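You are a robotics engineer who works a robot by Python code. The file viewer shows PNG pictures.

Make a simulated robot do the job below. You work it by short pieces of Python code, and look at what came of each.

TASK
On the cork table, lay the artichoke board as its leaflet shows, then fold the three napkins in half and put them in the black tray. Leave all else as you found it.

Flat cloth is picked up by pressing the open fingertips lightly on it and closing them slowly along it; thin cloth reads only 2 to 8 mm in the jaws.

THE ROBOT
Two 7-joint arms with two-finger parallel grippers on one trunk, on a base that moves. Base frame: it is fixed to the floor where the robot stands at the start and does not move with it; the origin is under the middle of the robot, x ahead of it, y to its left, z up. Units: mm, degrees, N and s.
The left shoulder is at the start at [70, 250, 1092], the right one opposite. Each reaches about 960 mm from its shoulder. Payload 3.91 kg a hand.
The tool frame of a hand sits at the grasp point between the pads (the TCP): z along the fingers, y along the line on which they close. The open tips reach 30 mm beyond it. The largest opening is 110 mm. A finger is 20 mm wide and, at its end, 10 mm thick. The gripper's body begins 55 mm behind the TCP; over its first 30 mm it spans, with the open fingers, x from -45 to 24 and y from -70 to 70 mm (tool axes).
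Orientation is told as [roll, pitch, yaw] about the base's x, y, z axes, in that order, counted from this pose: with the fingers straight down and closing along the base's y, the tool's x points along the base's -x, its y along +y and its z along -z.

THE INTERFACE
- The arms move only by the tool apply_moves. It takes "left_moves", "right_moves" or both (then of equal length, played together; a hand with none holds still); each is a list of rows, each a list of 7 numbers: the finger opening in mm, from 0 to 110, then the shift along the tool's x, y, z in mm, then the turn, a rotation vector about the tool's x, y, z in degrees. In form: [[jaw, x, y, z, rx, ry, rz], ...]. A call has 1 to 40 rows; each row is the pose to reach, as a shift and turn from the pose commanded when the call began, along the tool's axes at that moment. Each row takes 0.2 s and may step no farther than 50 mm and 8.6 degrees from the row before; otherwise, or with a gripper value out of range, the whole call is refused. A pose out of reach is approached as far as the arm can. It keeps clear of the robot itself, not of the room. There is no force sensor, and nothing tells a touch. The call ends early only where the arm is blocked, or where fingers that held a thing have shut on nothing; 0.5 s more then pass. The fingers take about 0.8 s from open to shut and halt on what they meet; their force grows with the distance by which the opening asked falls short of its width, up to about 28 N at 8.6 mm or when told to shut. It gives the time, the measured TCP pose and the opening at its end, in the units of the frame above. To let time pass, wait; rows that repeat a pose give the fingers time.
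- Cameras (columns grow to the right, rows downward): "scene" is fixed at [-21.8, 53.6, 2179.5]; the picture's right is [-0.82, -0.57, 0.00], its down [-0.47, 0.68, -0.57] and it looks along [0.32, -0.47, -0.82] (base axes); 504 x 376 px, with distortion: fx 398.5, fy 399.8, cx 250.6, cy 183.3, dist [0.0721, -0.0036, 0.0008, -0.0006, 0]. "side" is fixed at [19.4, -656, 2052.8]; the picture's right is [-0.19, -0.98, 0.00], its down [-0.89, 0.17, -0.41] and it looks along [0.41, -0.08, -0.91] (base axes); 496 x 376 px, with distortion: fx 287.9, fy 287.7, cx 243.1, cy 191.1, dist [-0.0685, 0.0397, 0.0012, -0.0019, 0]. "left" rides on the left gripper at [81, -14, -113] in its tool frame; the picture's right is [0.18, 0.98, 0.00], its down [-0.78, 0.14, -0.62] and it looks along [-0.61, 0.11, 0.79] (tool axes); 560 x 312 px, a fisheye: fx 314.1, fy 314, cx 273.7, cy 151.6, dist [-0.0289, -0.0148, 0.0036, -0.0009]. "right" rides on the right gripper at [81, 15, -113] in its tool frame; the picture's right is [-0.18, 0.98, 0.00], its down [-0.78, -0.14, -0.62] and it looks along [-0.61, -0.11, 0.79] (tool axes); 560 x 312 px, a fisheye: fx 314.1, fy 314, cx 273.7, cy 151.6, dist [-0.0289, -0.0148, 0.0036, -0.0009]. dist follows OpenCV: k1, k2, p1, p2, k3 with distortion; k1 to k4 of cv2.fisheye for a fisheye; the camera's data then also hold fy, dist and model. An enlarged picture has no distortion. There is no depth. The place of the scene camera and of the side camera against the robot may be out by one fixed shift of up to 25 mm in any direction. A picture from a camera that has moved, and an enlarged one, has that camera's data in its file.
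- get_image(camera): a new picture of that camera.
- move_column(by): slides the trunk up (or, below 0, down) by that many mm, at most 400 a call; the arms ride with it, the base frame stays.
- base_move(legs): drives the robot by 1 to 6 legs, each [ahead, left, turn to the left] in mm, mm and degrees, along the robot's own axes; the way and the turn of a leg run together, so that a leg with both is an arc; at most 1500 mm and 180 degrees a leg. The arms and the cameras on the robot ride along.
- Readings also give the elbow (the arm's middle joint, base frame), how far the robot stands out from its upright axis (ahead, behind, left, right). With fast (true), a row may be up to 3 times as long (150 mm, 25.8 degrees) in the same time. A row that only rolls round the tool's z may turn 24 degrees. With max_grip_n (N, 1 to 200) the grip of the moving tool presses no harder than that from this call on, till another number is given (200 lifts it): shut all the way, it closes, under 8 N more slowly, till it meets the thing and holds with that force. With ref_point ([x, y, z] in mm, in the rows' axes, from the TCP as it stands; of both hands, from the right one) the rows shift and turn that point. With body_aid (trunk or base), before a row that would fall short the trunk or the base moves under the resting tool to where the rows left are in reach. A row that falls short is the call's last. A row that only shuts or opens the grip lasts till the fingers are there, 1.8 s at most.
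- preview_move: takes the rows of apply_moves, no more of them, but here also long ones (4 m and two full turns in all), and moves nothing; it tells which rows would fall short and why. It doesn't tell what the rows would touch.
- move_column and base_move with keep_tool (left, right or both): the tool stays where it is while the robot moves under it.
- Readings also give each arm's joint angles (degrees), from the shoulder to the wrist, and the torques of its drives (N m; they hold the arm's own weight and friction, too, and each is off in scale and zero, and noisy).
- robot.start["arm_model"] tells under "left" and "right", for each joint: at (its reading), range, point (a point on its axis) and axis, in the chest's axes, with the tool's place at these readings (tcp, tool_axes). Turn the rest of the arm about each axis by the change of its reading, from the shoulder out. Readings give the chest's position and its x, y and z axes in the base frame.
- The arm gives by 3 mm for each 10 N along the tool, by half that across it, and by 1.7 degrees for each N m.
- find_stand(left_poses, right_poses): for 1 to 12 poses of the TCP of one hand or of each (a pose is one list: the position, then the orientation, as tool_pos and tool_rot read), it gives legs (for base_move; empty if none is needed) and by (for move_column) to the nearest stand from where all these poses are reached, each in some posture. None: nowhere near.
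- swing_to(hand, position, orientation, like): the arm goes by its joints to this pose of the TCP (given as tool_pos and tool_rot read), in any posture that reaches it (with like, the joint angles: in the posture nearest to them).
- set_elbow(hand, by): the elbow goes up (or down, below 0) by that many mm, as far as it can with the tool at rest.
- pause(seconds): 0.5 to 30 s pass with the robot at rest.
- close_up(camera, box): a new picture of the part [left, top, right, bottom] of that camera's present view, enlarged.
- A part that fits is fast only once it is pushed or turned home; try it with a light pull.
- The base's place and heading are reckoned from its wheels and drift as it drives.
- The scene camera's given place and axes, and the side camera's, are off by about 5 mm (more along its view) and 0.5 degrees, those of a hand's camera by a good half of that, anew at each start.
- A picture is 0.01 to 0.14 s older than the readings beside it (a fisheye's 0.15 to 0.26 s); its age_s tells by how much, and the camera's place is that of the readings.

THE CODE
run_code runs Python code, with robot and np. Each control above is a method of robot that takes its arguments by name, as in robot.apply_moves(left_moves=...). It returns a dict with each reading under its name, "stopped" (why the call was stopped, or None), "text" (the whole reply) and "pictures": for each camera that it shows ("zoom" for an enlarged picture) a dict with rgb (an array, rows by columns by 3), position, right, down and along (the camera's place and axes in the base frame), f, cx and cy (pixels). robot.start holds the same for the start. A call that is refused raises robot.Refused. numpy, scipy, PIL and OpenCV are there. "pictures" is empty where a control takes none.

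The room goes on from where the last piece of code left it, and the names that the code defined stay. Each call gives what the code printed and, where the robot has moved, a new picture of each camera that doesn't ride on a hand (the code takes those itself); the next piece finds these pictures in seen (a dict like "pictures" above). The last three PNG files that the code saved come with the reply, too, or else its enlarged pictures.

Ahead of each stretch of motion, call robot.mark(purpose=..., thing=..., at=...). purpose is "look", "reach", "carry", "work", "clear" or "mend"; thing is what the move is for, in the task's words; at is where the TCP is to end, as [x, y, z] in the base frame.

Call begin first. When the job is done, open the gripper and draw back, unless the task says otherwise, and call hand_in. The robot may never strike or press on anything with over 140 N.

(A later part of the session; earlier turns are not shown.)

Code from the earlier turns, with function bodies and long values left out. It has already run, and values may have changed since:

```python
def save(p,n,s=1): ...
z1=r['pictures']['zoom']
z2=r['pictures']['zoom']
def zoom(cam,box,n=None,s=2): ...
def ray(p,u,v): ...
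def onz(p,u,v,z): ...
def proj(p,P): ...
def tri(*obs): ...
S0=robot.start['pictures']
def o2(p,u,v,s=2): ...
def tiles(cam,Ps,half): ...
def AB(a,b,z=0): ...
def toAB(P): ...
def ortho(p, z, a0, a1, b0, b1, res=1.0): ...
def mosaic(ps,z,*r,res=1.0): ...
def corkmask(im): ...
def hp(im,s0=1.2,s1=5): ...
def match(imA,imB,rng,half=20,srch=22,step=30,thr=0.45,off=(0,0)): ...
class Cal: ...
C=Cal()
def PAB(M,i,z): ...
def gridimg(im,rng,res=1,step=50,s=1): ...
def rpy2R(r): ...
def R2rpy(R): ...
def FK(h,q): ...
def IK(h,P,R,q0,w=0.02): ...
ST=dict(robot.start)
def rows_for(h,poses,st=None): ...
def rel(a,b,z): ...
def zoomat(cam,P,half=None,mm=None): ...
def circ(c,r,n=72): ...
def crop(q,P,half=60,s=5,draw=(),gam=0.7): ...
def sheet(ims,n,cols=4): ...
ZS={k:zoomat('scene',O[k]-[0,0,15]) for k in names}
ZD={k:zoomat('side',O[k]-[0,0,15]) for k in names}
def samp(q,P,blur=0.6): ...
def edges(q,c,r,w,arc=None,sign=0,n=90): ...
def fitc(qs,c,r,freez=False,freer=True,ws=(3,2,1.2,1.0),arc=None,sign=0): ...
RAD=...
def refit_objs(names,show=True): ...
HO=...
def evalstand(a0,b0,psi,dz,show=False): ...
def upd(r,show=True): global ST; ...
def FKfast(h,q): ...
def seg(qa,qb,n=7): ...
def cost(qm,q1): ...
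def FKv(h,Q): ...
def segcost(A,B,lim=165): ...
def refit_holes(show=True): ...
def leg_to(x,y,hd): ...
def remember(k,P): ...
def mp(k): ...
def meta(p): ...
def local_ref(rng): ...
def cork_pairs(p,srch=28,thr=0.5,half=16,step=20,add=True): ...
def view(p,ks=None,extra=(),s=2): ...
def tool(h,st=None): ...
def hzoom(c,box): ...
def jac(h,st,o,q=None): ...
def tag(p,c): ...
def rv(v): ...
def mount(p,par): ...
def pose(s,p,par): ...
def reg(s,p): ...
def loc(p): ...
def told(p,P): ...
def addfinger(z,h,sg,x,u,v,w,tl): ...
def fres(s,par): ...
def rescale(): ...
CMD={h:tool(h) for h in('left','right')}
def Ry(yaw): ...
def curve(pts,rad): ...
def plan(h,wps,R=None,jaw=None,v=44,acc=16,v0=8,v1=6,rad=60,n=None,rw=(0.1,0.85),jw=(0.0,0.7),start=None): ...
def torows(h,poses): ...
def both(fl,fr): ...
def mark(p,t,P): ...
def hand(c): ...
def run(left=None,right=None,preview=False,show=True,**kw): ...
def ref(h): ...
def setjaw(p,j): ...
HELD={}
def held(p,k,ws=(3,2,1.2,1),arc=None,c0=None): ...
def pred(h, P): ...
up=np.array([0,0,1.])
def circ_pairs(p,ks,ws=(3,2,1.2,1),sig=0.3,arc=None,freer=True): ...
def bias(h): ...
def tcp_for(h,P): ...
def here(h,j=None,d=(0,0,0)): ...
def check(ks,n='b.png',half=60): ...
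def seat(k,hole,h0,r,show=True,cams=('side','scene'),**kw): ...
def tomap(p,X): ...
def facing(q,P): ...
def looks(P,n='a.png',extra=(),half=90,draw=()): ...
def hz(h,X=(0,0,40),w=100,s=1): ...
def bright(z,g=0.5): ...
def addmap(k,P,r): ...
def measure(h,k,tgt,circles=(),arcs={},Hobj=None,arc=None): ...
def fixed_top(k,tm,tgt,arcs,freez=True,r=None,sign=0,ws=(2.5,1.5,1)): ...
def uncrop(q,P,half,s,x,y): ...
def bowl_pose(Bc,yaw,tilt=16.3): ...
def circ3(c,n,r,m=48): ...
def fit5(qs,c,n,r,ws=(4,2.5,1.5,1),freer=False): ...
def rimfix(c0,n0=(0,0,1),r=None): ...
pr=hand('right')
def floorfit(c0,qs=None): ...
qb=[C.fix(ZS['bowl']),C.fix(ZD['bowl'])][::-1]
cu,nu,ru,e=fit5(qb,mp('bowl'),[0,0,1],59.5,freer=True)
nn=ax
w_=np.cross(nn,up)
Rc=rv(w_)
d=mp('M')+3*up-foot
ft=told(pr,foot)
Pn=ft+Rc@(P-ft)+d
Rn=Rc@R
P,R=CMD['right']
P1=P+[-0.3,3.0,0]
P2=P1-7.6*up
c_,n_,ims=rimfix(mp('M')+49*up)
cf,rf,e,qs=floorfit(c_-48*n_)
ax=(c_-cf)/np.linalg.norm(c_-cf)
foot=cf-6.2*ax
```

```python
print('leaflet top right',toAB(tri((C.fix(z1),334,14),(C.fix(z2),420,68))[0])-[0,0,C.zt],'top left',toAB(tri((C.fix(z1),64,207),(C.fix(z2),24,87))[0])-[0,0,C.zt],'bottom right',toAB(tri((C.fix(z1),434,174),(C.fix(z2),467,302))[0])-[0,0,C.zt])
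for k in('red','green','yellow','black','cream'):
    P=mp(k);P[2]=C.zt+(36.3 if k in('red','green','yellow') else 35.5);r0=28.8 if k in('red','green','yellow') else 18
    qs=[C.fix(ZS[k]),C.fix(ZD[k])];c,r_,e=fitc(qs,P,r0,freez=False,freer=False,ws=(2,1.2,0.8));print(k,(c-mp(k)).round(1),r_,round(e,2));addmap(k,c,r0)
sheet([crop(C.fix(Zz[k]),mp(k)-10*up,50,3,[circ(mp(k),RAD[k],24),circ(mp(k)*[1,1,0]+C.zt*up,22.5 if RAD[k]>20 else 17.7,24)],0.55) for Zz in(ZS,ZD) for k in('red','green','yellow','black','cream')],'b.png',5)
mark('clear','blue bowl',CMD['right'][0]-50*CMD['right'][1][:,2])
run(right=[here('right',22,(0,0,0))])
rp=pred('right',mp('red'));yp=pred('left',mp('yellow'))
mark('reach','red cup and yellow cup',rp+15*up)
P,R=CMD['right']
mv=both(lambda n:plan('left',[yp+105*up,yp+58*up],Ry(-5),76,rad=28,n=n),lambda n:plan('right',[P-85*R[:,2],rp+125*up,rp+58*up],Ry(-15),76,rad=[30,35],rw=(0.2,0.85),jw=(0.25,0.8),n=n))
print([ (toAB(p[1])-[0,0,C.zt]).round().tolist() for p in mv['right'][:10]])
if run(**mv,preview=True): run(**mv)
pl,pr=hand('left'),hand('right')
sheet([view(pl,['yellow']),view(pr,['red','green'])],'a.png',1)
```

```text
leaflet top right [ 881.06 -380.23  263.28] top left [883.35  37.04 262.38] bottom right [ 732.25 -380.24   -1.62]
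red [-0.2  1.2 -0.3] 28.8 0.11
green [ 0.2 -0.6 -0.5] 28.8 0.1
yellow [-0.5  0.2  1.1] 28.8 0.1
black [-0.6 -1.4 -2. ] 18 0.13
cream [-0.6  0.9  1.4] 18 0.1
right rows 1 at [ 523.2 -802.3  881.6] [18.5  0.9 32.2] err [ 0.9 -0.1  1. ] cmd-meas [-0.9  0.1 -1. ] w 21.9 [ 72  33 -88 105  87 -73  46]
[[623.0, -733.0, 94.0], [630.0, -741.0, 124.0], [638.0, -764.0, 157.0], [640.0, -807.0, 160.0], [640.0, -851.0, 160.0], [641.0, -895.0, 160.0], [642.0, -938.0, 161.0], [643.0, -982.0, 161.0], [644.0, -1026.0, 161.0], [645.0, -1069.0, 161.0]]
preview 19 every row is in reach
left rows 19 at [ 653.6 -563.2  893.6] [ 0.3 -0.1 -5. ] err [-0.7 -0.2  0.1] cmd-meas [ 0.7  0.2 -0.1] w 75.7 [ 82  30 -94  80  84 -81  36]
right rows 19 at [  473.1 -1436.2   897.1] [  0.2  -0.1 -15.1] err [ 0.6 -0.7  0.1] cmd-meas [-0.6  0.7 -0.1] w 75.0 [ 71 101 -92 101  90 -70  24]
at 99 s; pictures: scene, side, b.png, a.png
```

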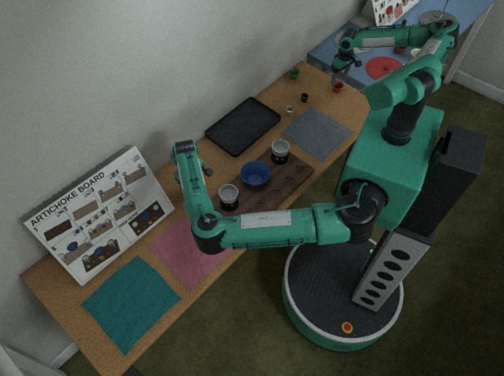

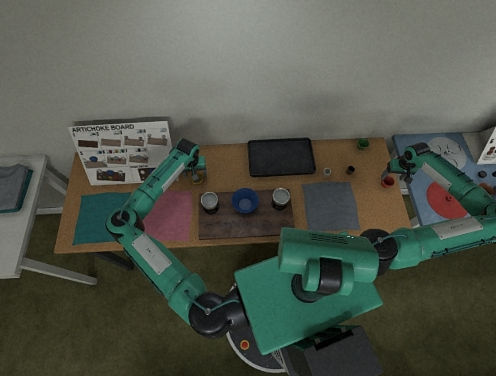

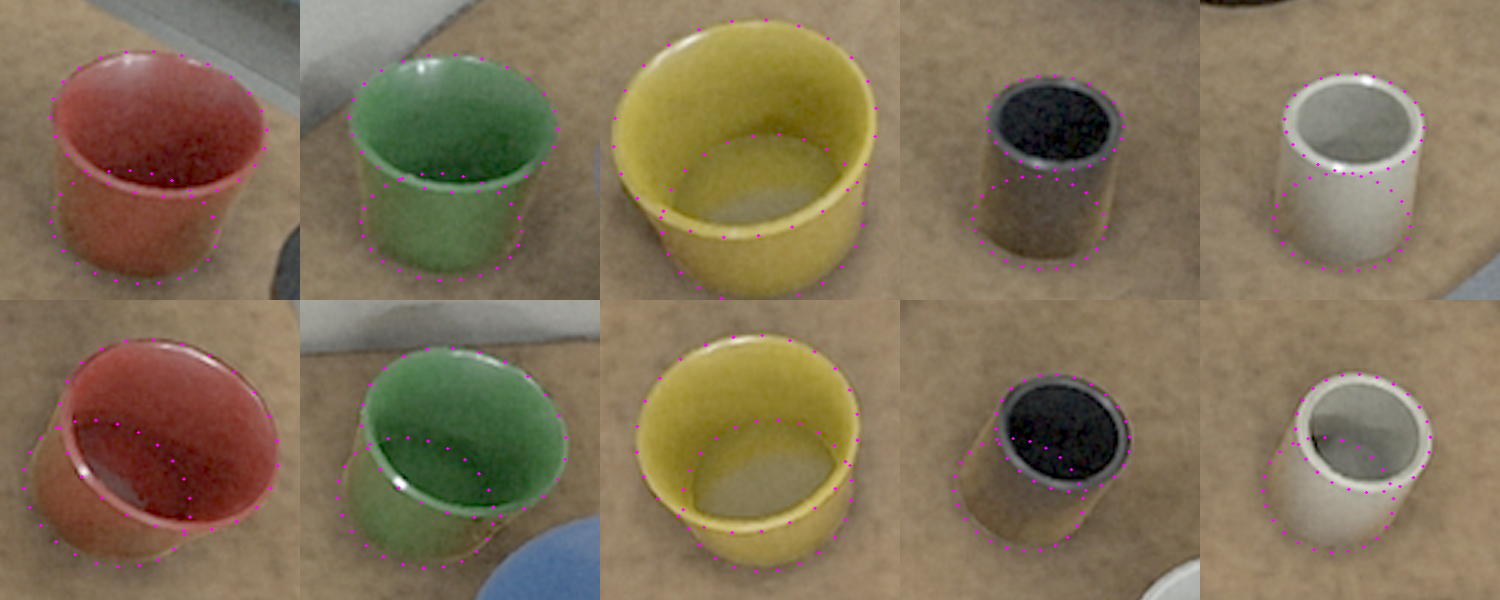

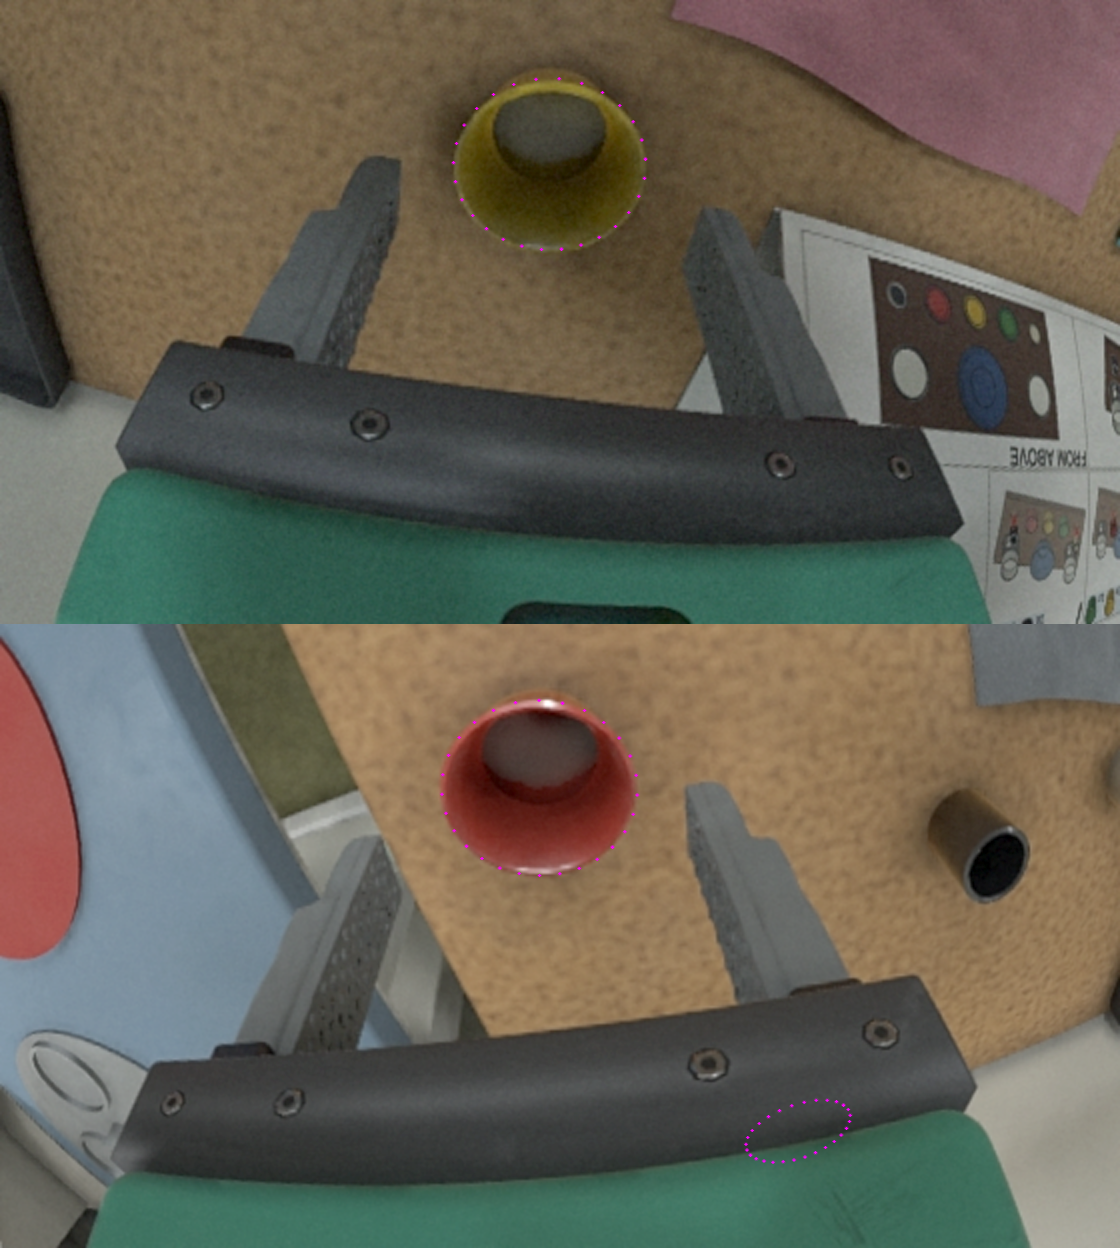

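```python
for p,k in((pl,'yellow'),(pr,'red')): cork_pairs(p,srch=10);circ_pairs(p,[k],sig=0.5)
C.solve(False);rescale()
yp,rp=told(pl,mp('yellow')),told(pr,mp('red'));print(yp,rp)
Tl,Tr=yp+15*up+bias('left')*0.8,rp+15*up+bias('right')*0.8
mark('reach','red cup and yellow cup',Tr)
mv=both(lambda n:plan('left',[Tl],jaw=70,n=n,v1=3),lambda n:plan('right',[Tr],jaw=70,n=n,v1=3))
run(left=setjaw(mv['left'],0),right=setjaw(mv['right'],0),max_grip_n=10)
gl,gr=hand('left'),hand('right')
for p in(gl,gr): cork_pairs(p,srch=10)
C.solve(False);held(gl,'yellow');held(gr,'red')
assert 52<ST['right_gripper_width']<60
t=pred('right',mp('f4'));Th=t+(36.3+HELD['right'][2]+8)*up
mark('carry','red cup',Th-14*up)
via=AB(470,-960,0);via[2]=Th[2]+58
mv=plan('right',[CMD['right'][0]+85*up,via,Th+45*up,Th],Ry(-7),rad=[50,120,24])
print([ (toAB(p[1])-[0,0,C.zt]).round().tolist() for p in mv])
if run(right=mv,preview=True): run(right=mv)
pr=hand('right');sheet([view(pr,list(HO)),view(gl,['yellow'])],'a.png',1)
```

```text
pic66 left cork 68 off(ab) [-0.4 -0.2]
   yellow d [0.9 0.2 0. ] r 28.9 28.8 0.09 True
pic67 right cork 28 off(ab) [0.4 0.3]
   red d [ 0.9 -0.9  0. ] r 27.8 28.8 0.09 False
[ 654.84 -562.6   835.76] [  472.14 -1435.44   839.09]
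left rows 4 at [ 654.  -562.3  850.5] [ 0.   0.  -5.1] err [-1.4  0.1 -0.3] cmd-meas [ 1.4 -0.1  0.3] w 57.1 [ 78  30 -94  77  82 -78  35]
right rows 4 at [  472.7 -1435.5   853.8] [  0.2   0.3 -15.1] err [ 1.  -0.6 -0.3] cmd-meas [-1.   0.6  0.3] w 56.2 [ 68  99 -95  99  89 -63  24]
pic68 left cork 49 off(ab) [ 0.8 -0.1]
pic69 right cork 11 off(ab) [0.2 0.6]
held yellow in tool [-0.33 -0.75 15.05] r 28.24 28.8 0.14
held red in tool [-1.18 -0.34 15.08] r 28.05 28.8 0.07
[[650.0, -1363.0, 68.0], [650.0, -1363.0, 99.0], [641.0, -1342.0, 132.0], [624.0, -1304.0, 138.0], [606.0, -1264.0, 138.0], [588.0, -1225.0, 138.0], [571.0, -1186.0, 138.0], [553.0, -1147.0, 138.0], [536.0, -1107.0, 138.0], [518.0, -1068.0, 138.0], [502.0, -1028.0, 138.0], [489.0, -987.0, 138.0], [479.0, -946.0, 136.0], [473.0, -903.0, 134.0], [472.0, -860.0, 132.0], [473.0, -817.0, 129.0], [474.0, -777.0, 121.0], [474.0, -770.0, 94.0], [474.0, -770.0, 81.0]]
preview 19 right hand would fall short: row 10, 11, 12, 13, 14, 15, 16 (row 10: joint 4 at its end (1 is at the shoulder); short by 6.0 mm and 0.0 degrees; another posture of the arm reaches the last pose; with body_aid the robot looks for a place from which the rows are in reach)
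at 102 s; pictures: scene, side, a.png
```

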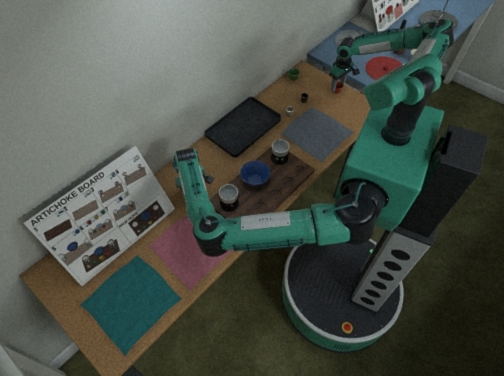

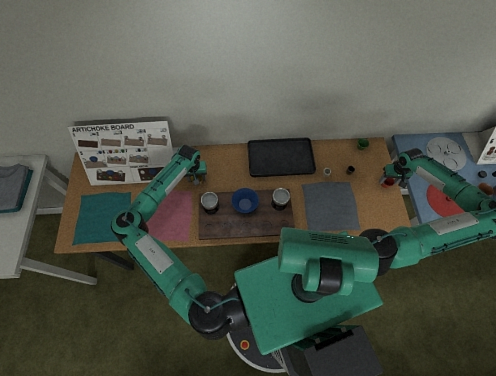

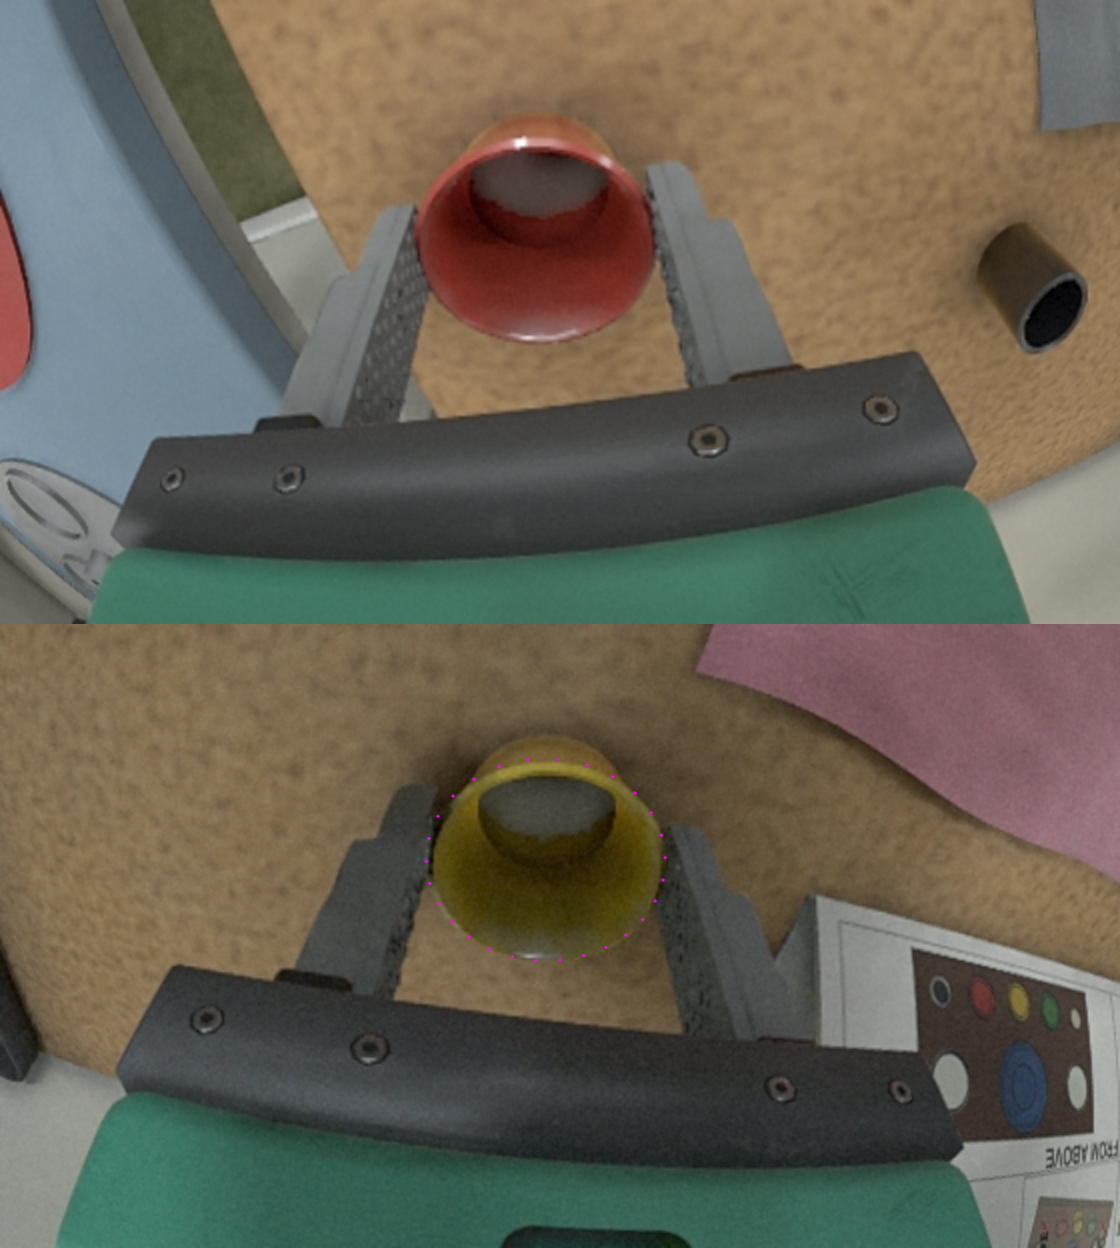

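```python
def clear_report(mv,h,Hobj,robj):
    obst={'SL':(36.5,98),'SR':(36.5,98),'M':(60,69)};obst.update(PLACED);w=1e9
    for i in range(len(mv)-1):
        for f in np.linspace(0,1,5):
            P=mv[i][1]*(1-f)+mv[i+1][1]*f;b=P[2]-HELD[h][2]-Hobj-C.zt
            for k,(r,z) in obst.items():
                d=max(np.linalg.norm((P-pred_fast(h,k))[:2])-r-robj,b-z)
                if d<w: w=d;wk=k
    print('least clearance',round(w),wk)
_pf={}
def pred_fast(h,k):
    if (h,k) not in _pf: _pf[h,k]=mp(k)
    return _pf[h,k]
PLACED={}
via=AB(575,-1010,C.zt+178)
top_=Th.copy();top_[2]=C.zt+178
mv=plan('right',[CMD['right'][0]+100*up,via,top_,Th],Ry(-7),rad=[60,100,45])
clear_report(mv,'right',36.3,29)
if run(right=mv,preview=True): run(right=mv)
pr,t,top,tm=measure('right','red','f4',['f4','f3','f5'],{'f4':(100,250)})
c,ims=fixed_top('red',tm,'f4',[(120,290),(150,330)])
sheet([view(pr,list(HO))],'b.png',1);sheet(ims+[bright(hz('right'))],'a.png')
```

```text
least clearance 29 SR
preview 20 every row is in reach
right rows 20 at [ 373.2 -823.1  883.7] [ 0.1  0.2 -7.2] err [1.  1.1 1.5] cmd-meas [-1.  -1.1 -1.5] w 56.2 [ 72  27 -95 129  69 -90 118]
pic71 right cork 15 off(ab) [ 0.5 -0.6]
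   f4 d [-0.1  1.3  0. ] r 24.2 24.2 0.09 True
   f3 d [0.2 1.8 0. ] r 24.5 24.4 0.06 True
   f5 d [-0.2  0.7  0. ] r 19.2 19.3 0.01 True
held red in tool [ 0.58 -0.05 15.09] r 28.46 28.8 0.08
target [ 371.55 -823.11  823.43] top-target [ 1.02  0.07 45.18]
fixed: top-target [ 1.78  0.38 44.13] 0.12
at 107 s; pictures: scene, side, b.png, a.png
```

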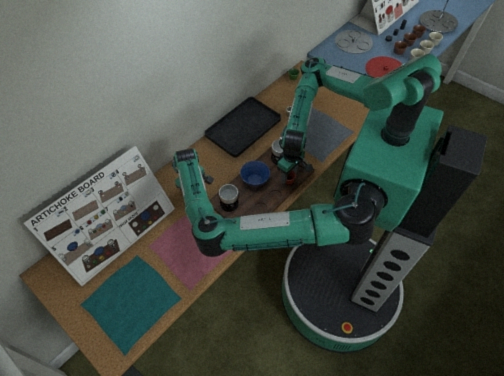

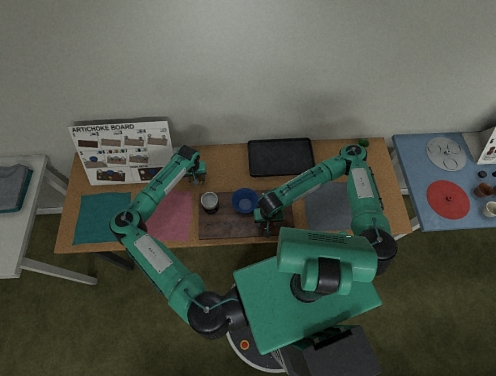

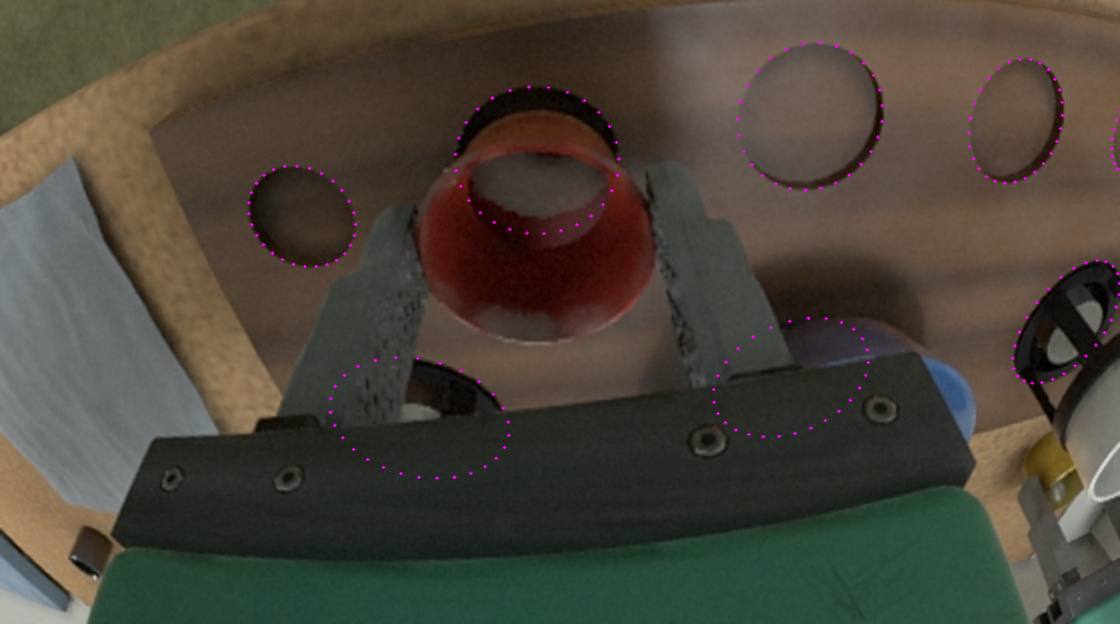

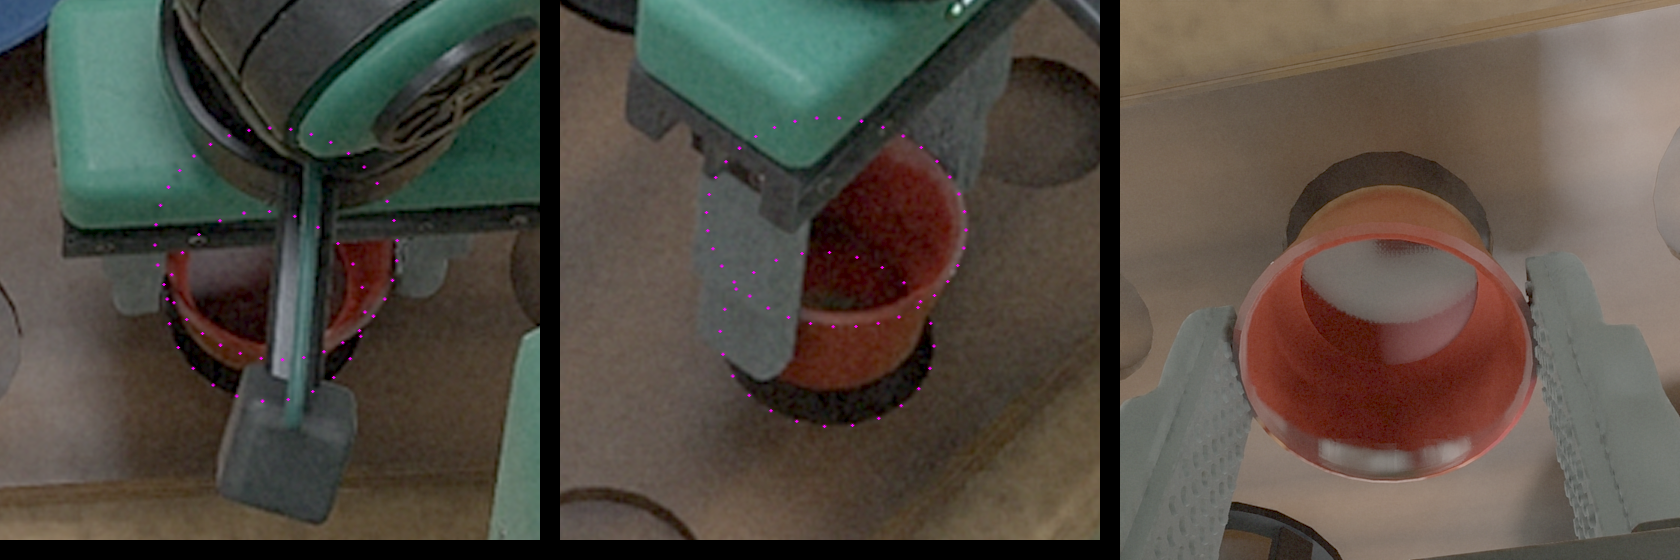

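```python
def lower(h,thing,dxy,dz):
    Tg=CMD[h][0]+np.array([dxy[0],dxy[1],0]);Tg[2]=tool(h)[0][2]-dz
    mark('carry',thing,Tg);run(**{h:plan(h,[Tg+(dz-5)*up,Tg],v1=2,acc=5,rad=4)})
lower('right','red cup',(-1.4,-0.1),15.5)
pr,t,top,tm=measure('right','red','f4',['f3','f5'])
c,ims=fixed_top('red',tm,'f4',[(120,290),(150,330)])
sheet(ims+[bright(hz('right'))],'a.png')
```

```text
right rows 3 at [ 371.3 -824.6  869.4] [ 0.1  0.2 -7.2] err [ 0.5 -0.3  1.2] cmd-meas [-0.5  0.3 -1.2] w 56.2 [ 70  27 -96 128  67 -89 118]
pic74 right cork 8 off(ab) [ 1.3 -0.1]
   f3 d [-0.9  0.3  0. ] r 24.4 24.4 0.07 True
   f5 d [-1.1 -0.3  0. ] r 19.2 19.3 0.01 True
held red in tool [ 0.87  0.15 15.09] r 28.43 28.8 0.1
target [ 370.75 -824.06  823.  ] top-target [-0.34 -0.25 31.32]
fixed: top-target [-0.37 -0.67 30.84] 0.12
at 108 s; pictures: scene, side, a.png
```

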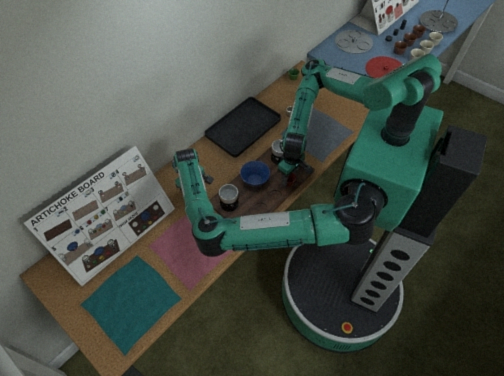

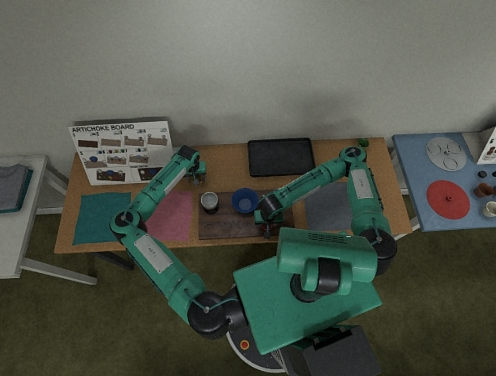

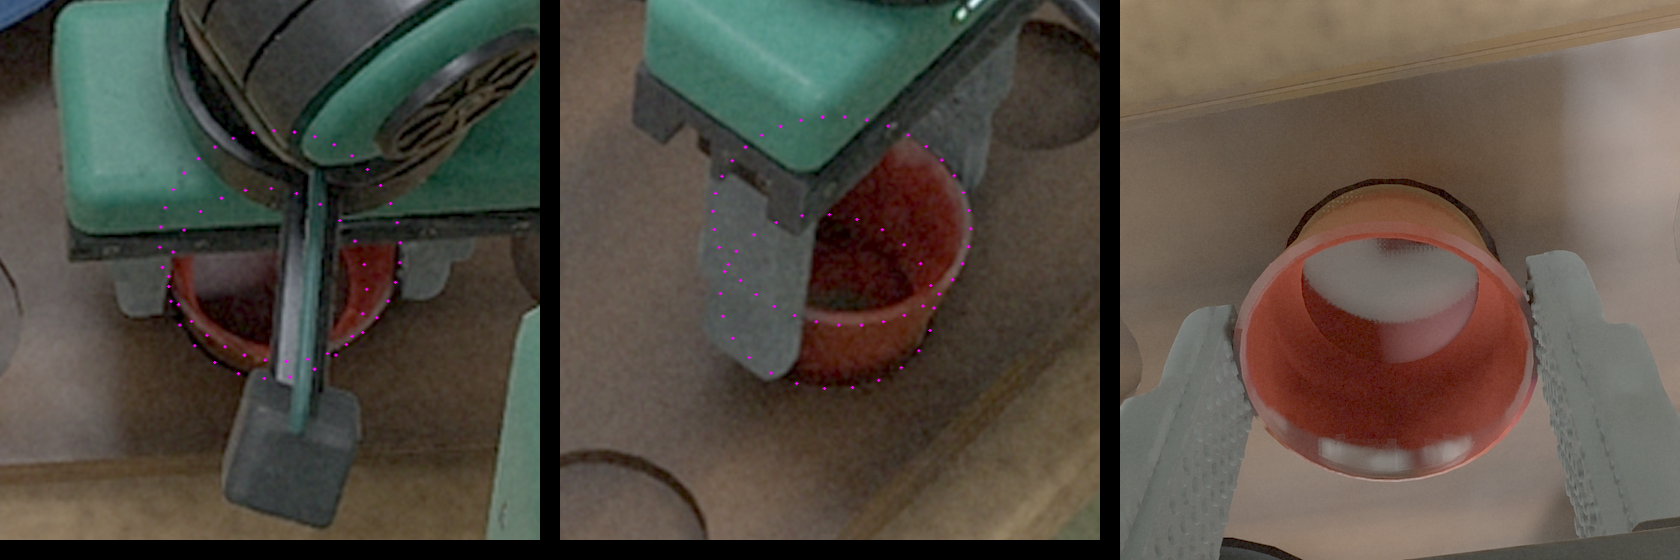

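```python
mark('clear','red cup',CMD['right'][0]+50*up)
run(right=[here('right',68,(0,0,0))]);PLACED['f4']=(29,50)
gp=pred('right',mp('green'));Rg=rpy2R([0,-15,-12]);Pg=gp-15*Rg[:,2]
mark('reach','green cup',Pg)
P=CMD['right'][0];t1=P.copy();t1[2]=C.zt+165
mv=plan('right',[t1,AB(600,-960,C.zt+165),Pg-100*Rg[:,2],Pg-43*Rg[:,2]],Rg,76,rad=[35,100,28],rw=(0.25,0.85),jw=(0.25,0.8))
if run(right=mv,preview=True): run(right=mv)
pr=hand('right')
t=pred('left',mp('f3'));Th=t+(36.3+HELD['left'][2]+8)*up
mark('carry','yellow cup',Th-14*up)
a_=CMD['left'][0].copy();a_[2]=C.zt+180;b_=Th.copy();b_[2]=C.zt+180
mv=plan('left',[a_,b_,Th],Ry(-7),rad=[55,45])
clear_report(mv,'left',36.3,29)
if run(left=mv,preview=True): run(left=mv)
pl,t,top,tm=measure('left','yellow','f3',['f3','f2'],{'f3':(100,250)})
c,ims=fixed_top('yellow',tm,'f3',[(120,290),(150,330)])
sheet([view(pl,list(HO)),view(pr,['green'])],'b.png',1);sheet(ims+[bright(hz('left'))],'a.png')
```

```text
right rows 1 at [ 371.3 -824.9  869.1] [ 0.1  0.2 -7.2] err [ 0.5 -0.6  0.9] cmd-meas [-0.5  0.6 -0.9] w 68.2 [ 70  27 -96 128  67 -89 118]
preview 20 every row is in reach
right rows 20 at [  680.1 -1392.2   895.6] [  0.2 -14.8 -12.1] err [-0.3 -0.7  0.3] cmd-meas [ 0.3  0.7 -0.3] w 77.1 [ 71  78 -84  81  82 -63  26]
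least clearance 22 M
preview 14 every row is in reach
left rows 14 at [ 376.8 -743.8  877.2] [ 0.3  0.  -7. ] err [-1.8 -0.2 -1.6] cmd-meas [1.8 0.2 1.6] w 57.1 [  79   24 -102  125   72  -83   88]
few matches 2
   f3 d [-4.5  0.1  0. ] r 23.2 24.4 0.06 False
   f2 d [0.9 1.4 0. ] r 24.0 24.3 0.16 True
held yellow in tool [-1.33 -0.74 15.05] r 28.79 28.8 0.09
target [ 379.05 -742.46  819.92] top-target [-1.01 -2.16 42.23]
fixed: top-target [ 1.18 -1.92 41.15] 0.13
at 117 s; pictures: scene, side, b.png, a.png
```

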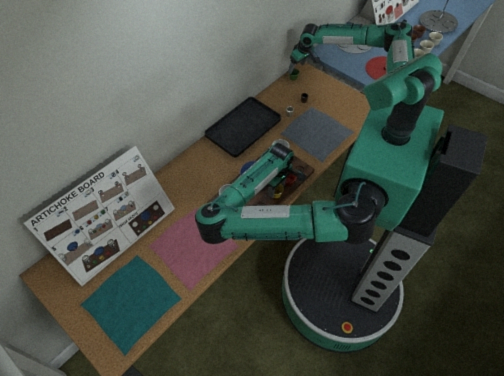

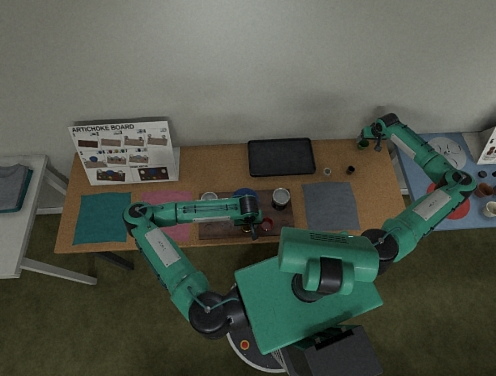

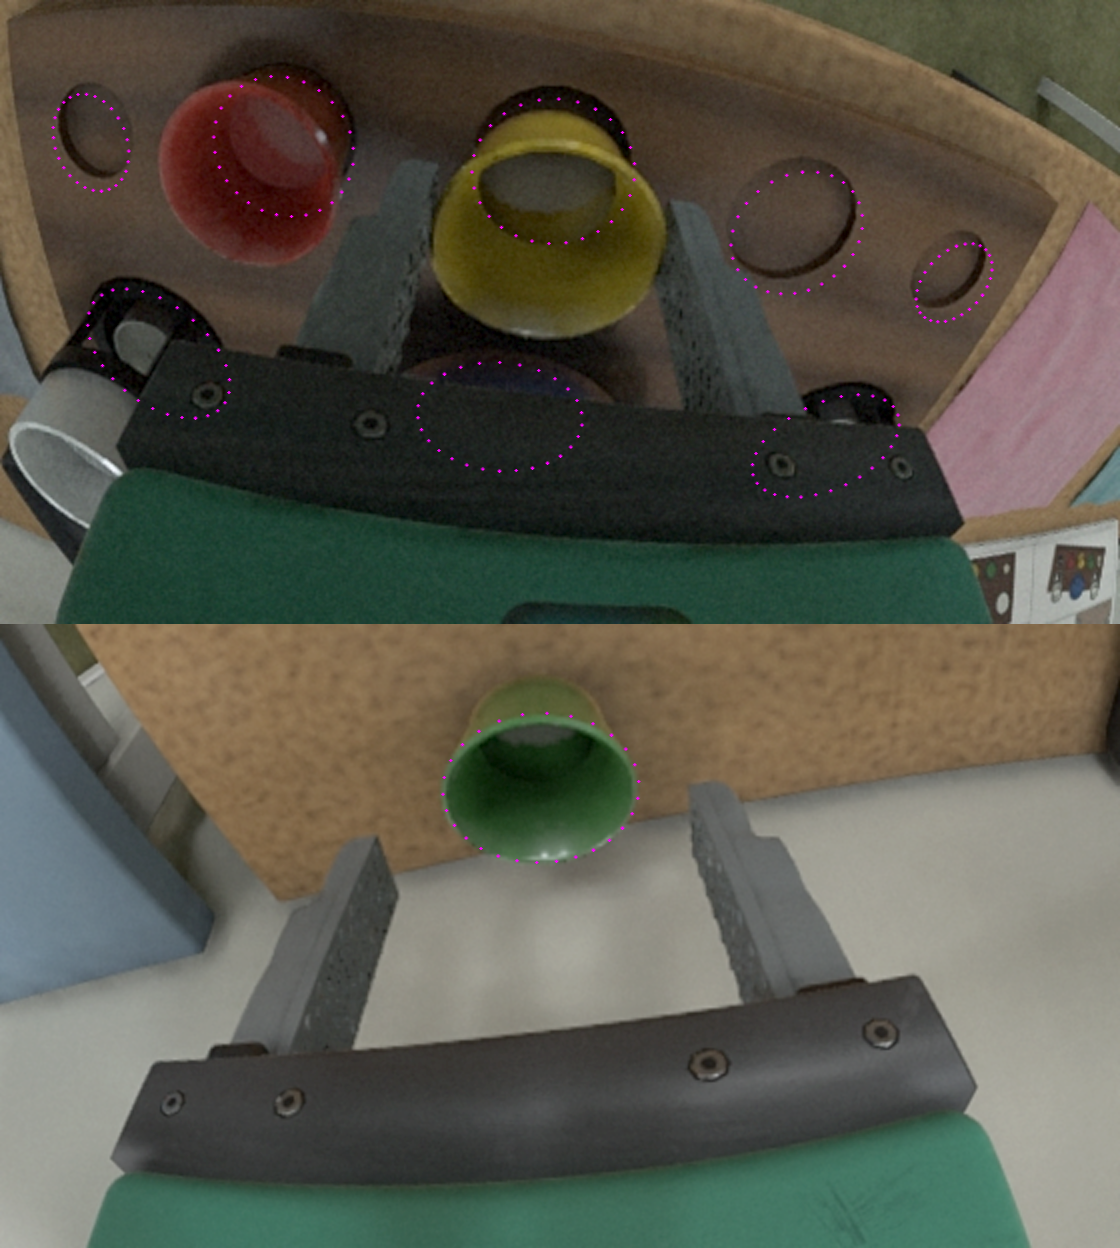

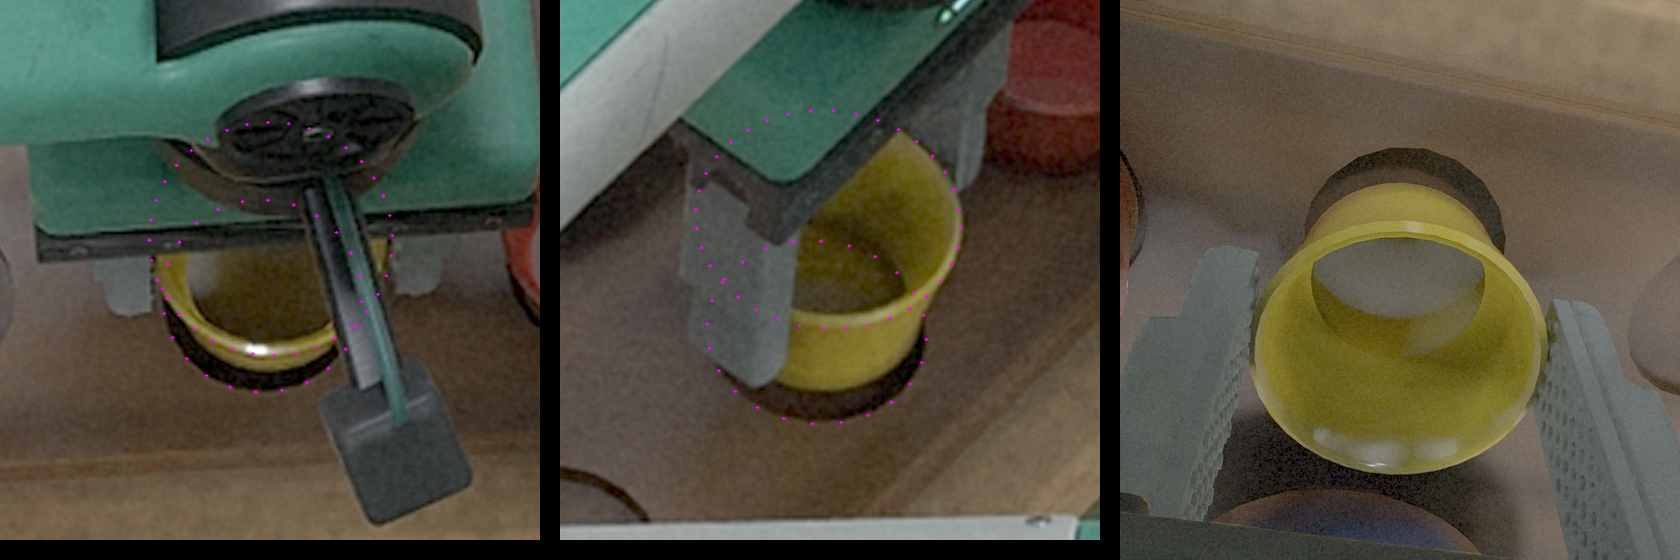

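```python
del C.pairs[-1]
def circ_pairs2(p,k,off,arc=None,sig=0.3):
    q=C.fix(p);P=mp(k);c,r,e=fitc([q],P+np.array(off),RAD[k],ws=(3,2,1.2,1),arc=arc);print(k,(c-P).round(1),round(r,1),round(RAD[k],1),round(e,2))
    C.addpairs(meta(p),q,c[None],meta(S0['side']),C.fix(S0['side']),P[None],h=P[2]-C.zt,sig=sig)
C.solve(False)
circ_pairs2(pl,'f2',(-4.5,-1,0));circ_pairs2(pl,'f5',(-4.5,2,0));circ_pairs2(pl,'f1',(-5,-2,0));circ_pairs2(pl,'f3',(-4,0,0),arc=(100,250))
C.solve(False);print([round(float(np.median(abs(x))),2) for x in C.res(C.par,True)][-5:])
t=told(pl,mp('f3'));print(t,'top-target',top-t)
tm=tomap(pl,top);c,ims=fixed_top('yellow',tm,'f3',[(100,230),(170,300)])
sheet([view(pl,list(HO))],'b.png',1);sheet(ims,'a.png')
```

```text
f2 [-4.9 -2.5  0. ] 23.5 24.3 0.04
f5 [-4.   4.6  0. ] 18.7 19.3 0.05
f1 [-5.2 -5.1  0. ] 18.6 19.3 0.03
f3 [-4.4  0.1  0. ] 23.3 24.4 0.07
[0.16, 0.27, 0.54, 0.47, 0.39]
[ 376.64 -743.21  814.34] top-target [ 1.39 -1.4  47.8 ]
fixed: top-target [ 0.94 -0.18 48.88] 0.15
at 117 s; pictures: b.png, a.png
```

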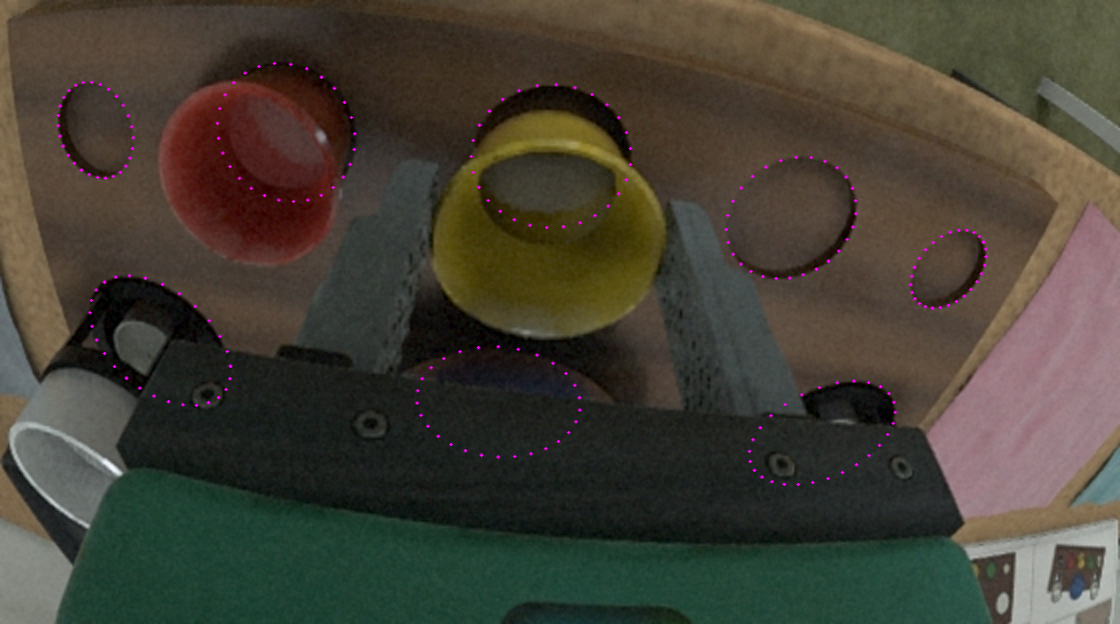

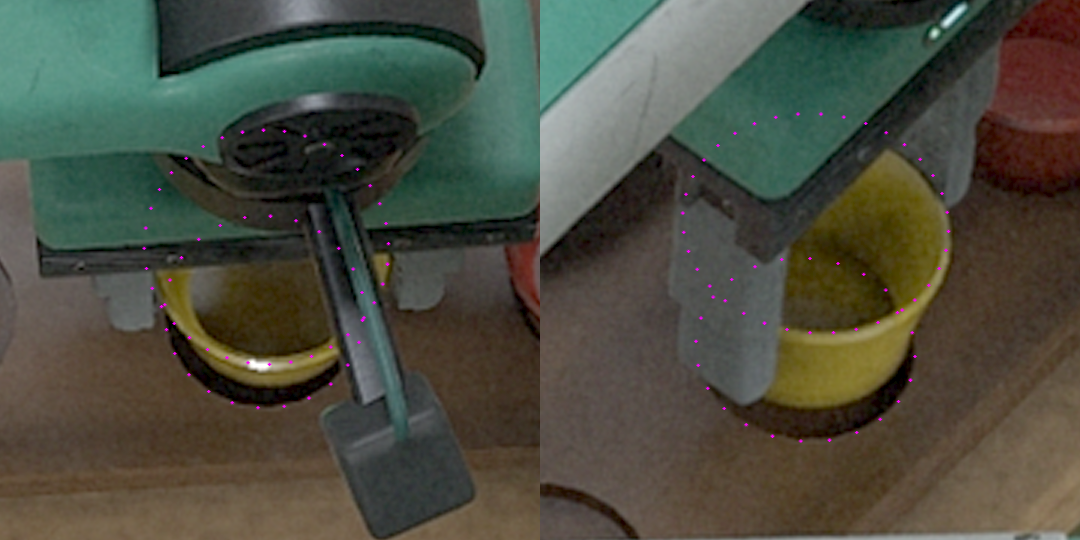

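```python
lower('left','yellow cup',(-1.2,1.2),16.2)
pl,t,top,tm=measure('left','yellow','f3',['f2','f1','f5'])
sheet([view(pl,list(HO))],'b.png',1);looks(tm-15*up,extra=[bright(hz('left'))])
```

```text
left rows 3 at [ 376.5 -742.3  863.6] [ 0.4 -0.1 -6.9] err [-0.9  0.1  2.6] cmd-meas [ 0.9 -0.1 -2.6] w 57.3 [  77   24 -103  124   70  -82   88]
few matches 0
   f2 d [-0.9  1.   0. ] r 24.2 24.3 0.01 True
   f1 d [-0.8  0.8  0. ] r 19.2 19.3 0.01 True
   f5 d [-0.5 -1.2  0. ] r 19.4 19.3 0.06 True
held yellow in tool [-1.95 -0.3  15.05] r 29.14 28.82 0.08
target [ 377.21 -743.02  818.79] top-target [ 1.24  0.29 29.76]
at 118 s; pictures: scene, side, b.png, a.png
```

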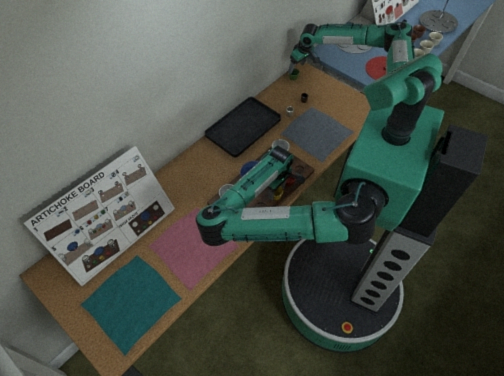

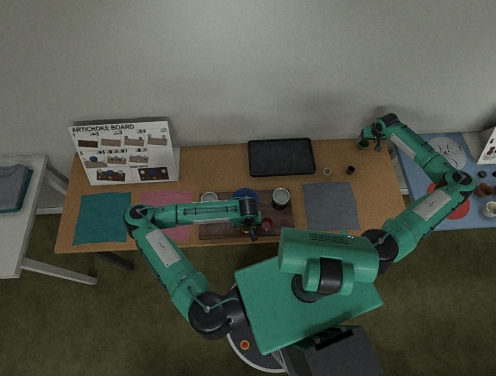

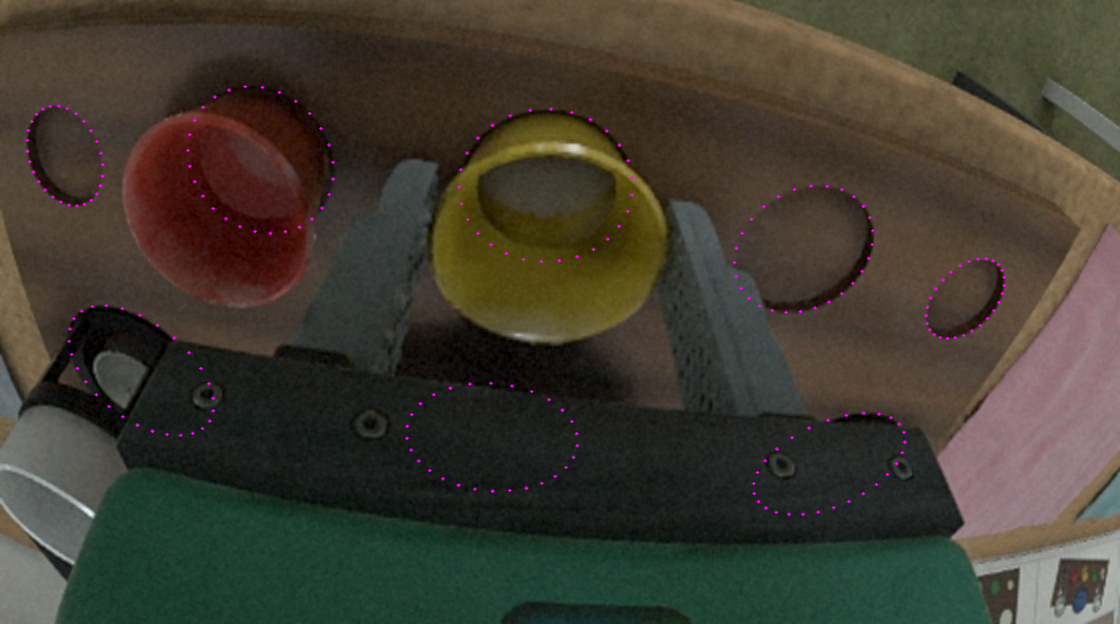

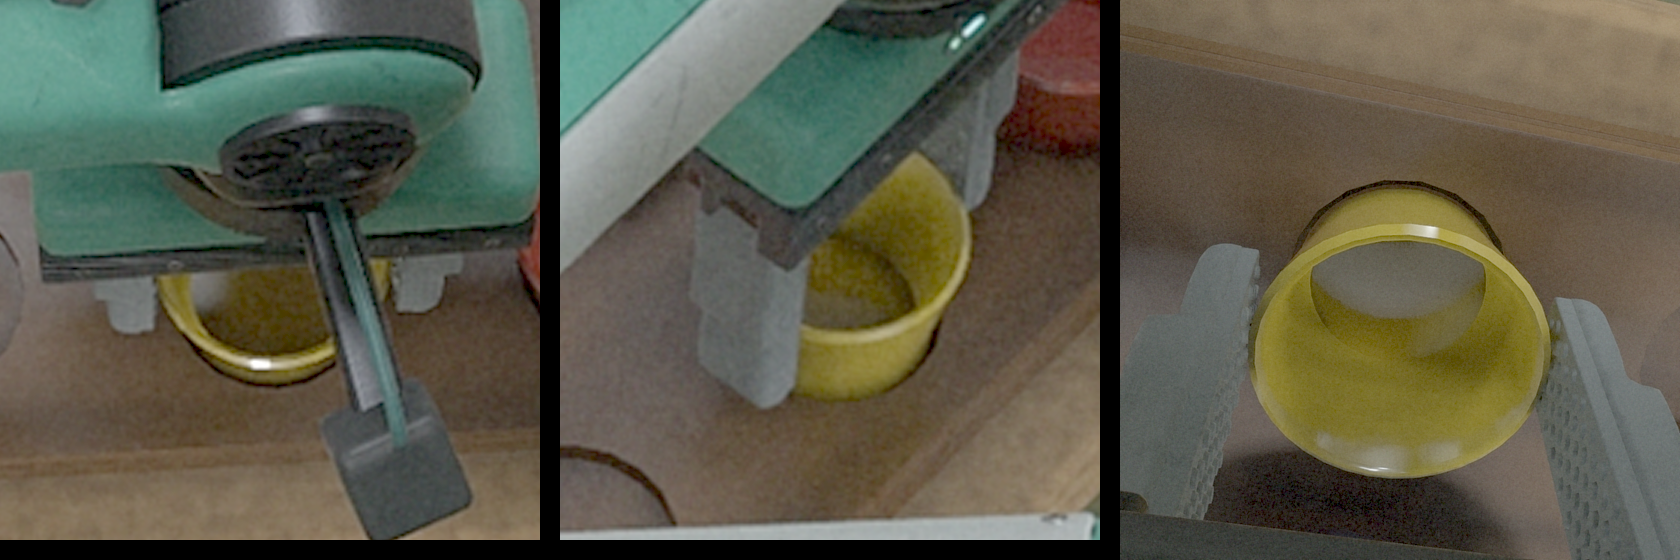

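```python
park=AB(540,-260,955)
mark('clear','yellow cup',park)
run(left=[here('left',68,(0,0,2.0))]);PLACED['f3']=(29,50)
P=CMD['left'][0].copy();P[2]=955
mv=plan('left',[P,park],rad=40)
if run(left=mv,preview=True): run(left=mv)
sheet(seat('red','f4',30.5,28.8)+seat('yellow','f3',30.5,28.8),'b.png')
pr=hand('right');cork_pairs(pr,srch=10);circ_pairs(pr,['green'],sig=0.5);C.solve(False);rescale()
gp=told(pr,mp('green'));Pg=gp-15*Rg[:,2]+bias('right')*0.8;print(gp)
mark('reach','green cup',Pg)
run(right=setjaw(plan('right',[Pg],Rg,jaw=70,v1=3),0),max_grip_n=10)
g=hand('right');cork_pairs(g,srch=10);C.solve(False);held(g,'green');sheet([view(g,['green'])],'a.png')
```

```text
left rows 1 at [ 376.2 -742.   862.8] [ 0.1  0.3 -6.9] err [-1.2  0.4 -0.2] cmd-meas [ 1.2 -0.4  0.2] w 68.3 [  77   24 -103  124   70  -82   87]
preview 14 every row is in reach
left rows 14 at [ 501.1 -327.4  954.3] [ 0.2  0.2 -6.9] err [-1.5 -0.9 -0.7] cmd-meas [1.5 0.9 0.7] w 68.3 [ 88  68 -96 101  88 -83  18]
red in f4 offset [ 0.1 -1.2 30.4] r 29.0 0.01
yellow in f3 offset [ 0.8  0.1 30.5] r 28.9 0.0
pic84 right cork 21 off(ab) [-0.   0.7]
   green d [ 1.3 -1.6  0. ] r 27.4 28.8 0.11 False
[  695.22 -1395.14   839.22]
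right rows 4 at [  691.2 -1395.3   854.5] [  0.1 -14.9 -12.2] err [ 0.  -1.   0.8] cmd-meas [-0.   1.  -0.8] w 57.0 [ 71  75 -89  76  83 -58  25]
pic85 right cork 21 off(ab) [0.  1.5]
held green in tool [-1.78 -0.22 16.65] r 27.42 28.82 0.13
at 126 s; pictures: scene, side, b.png, a.png
```

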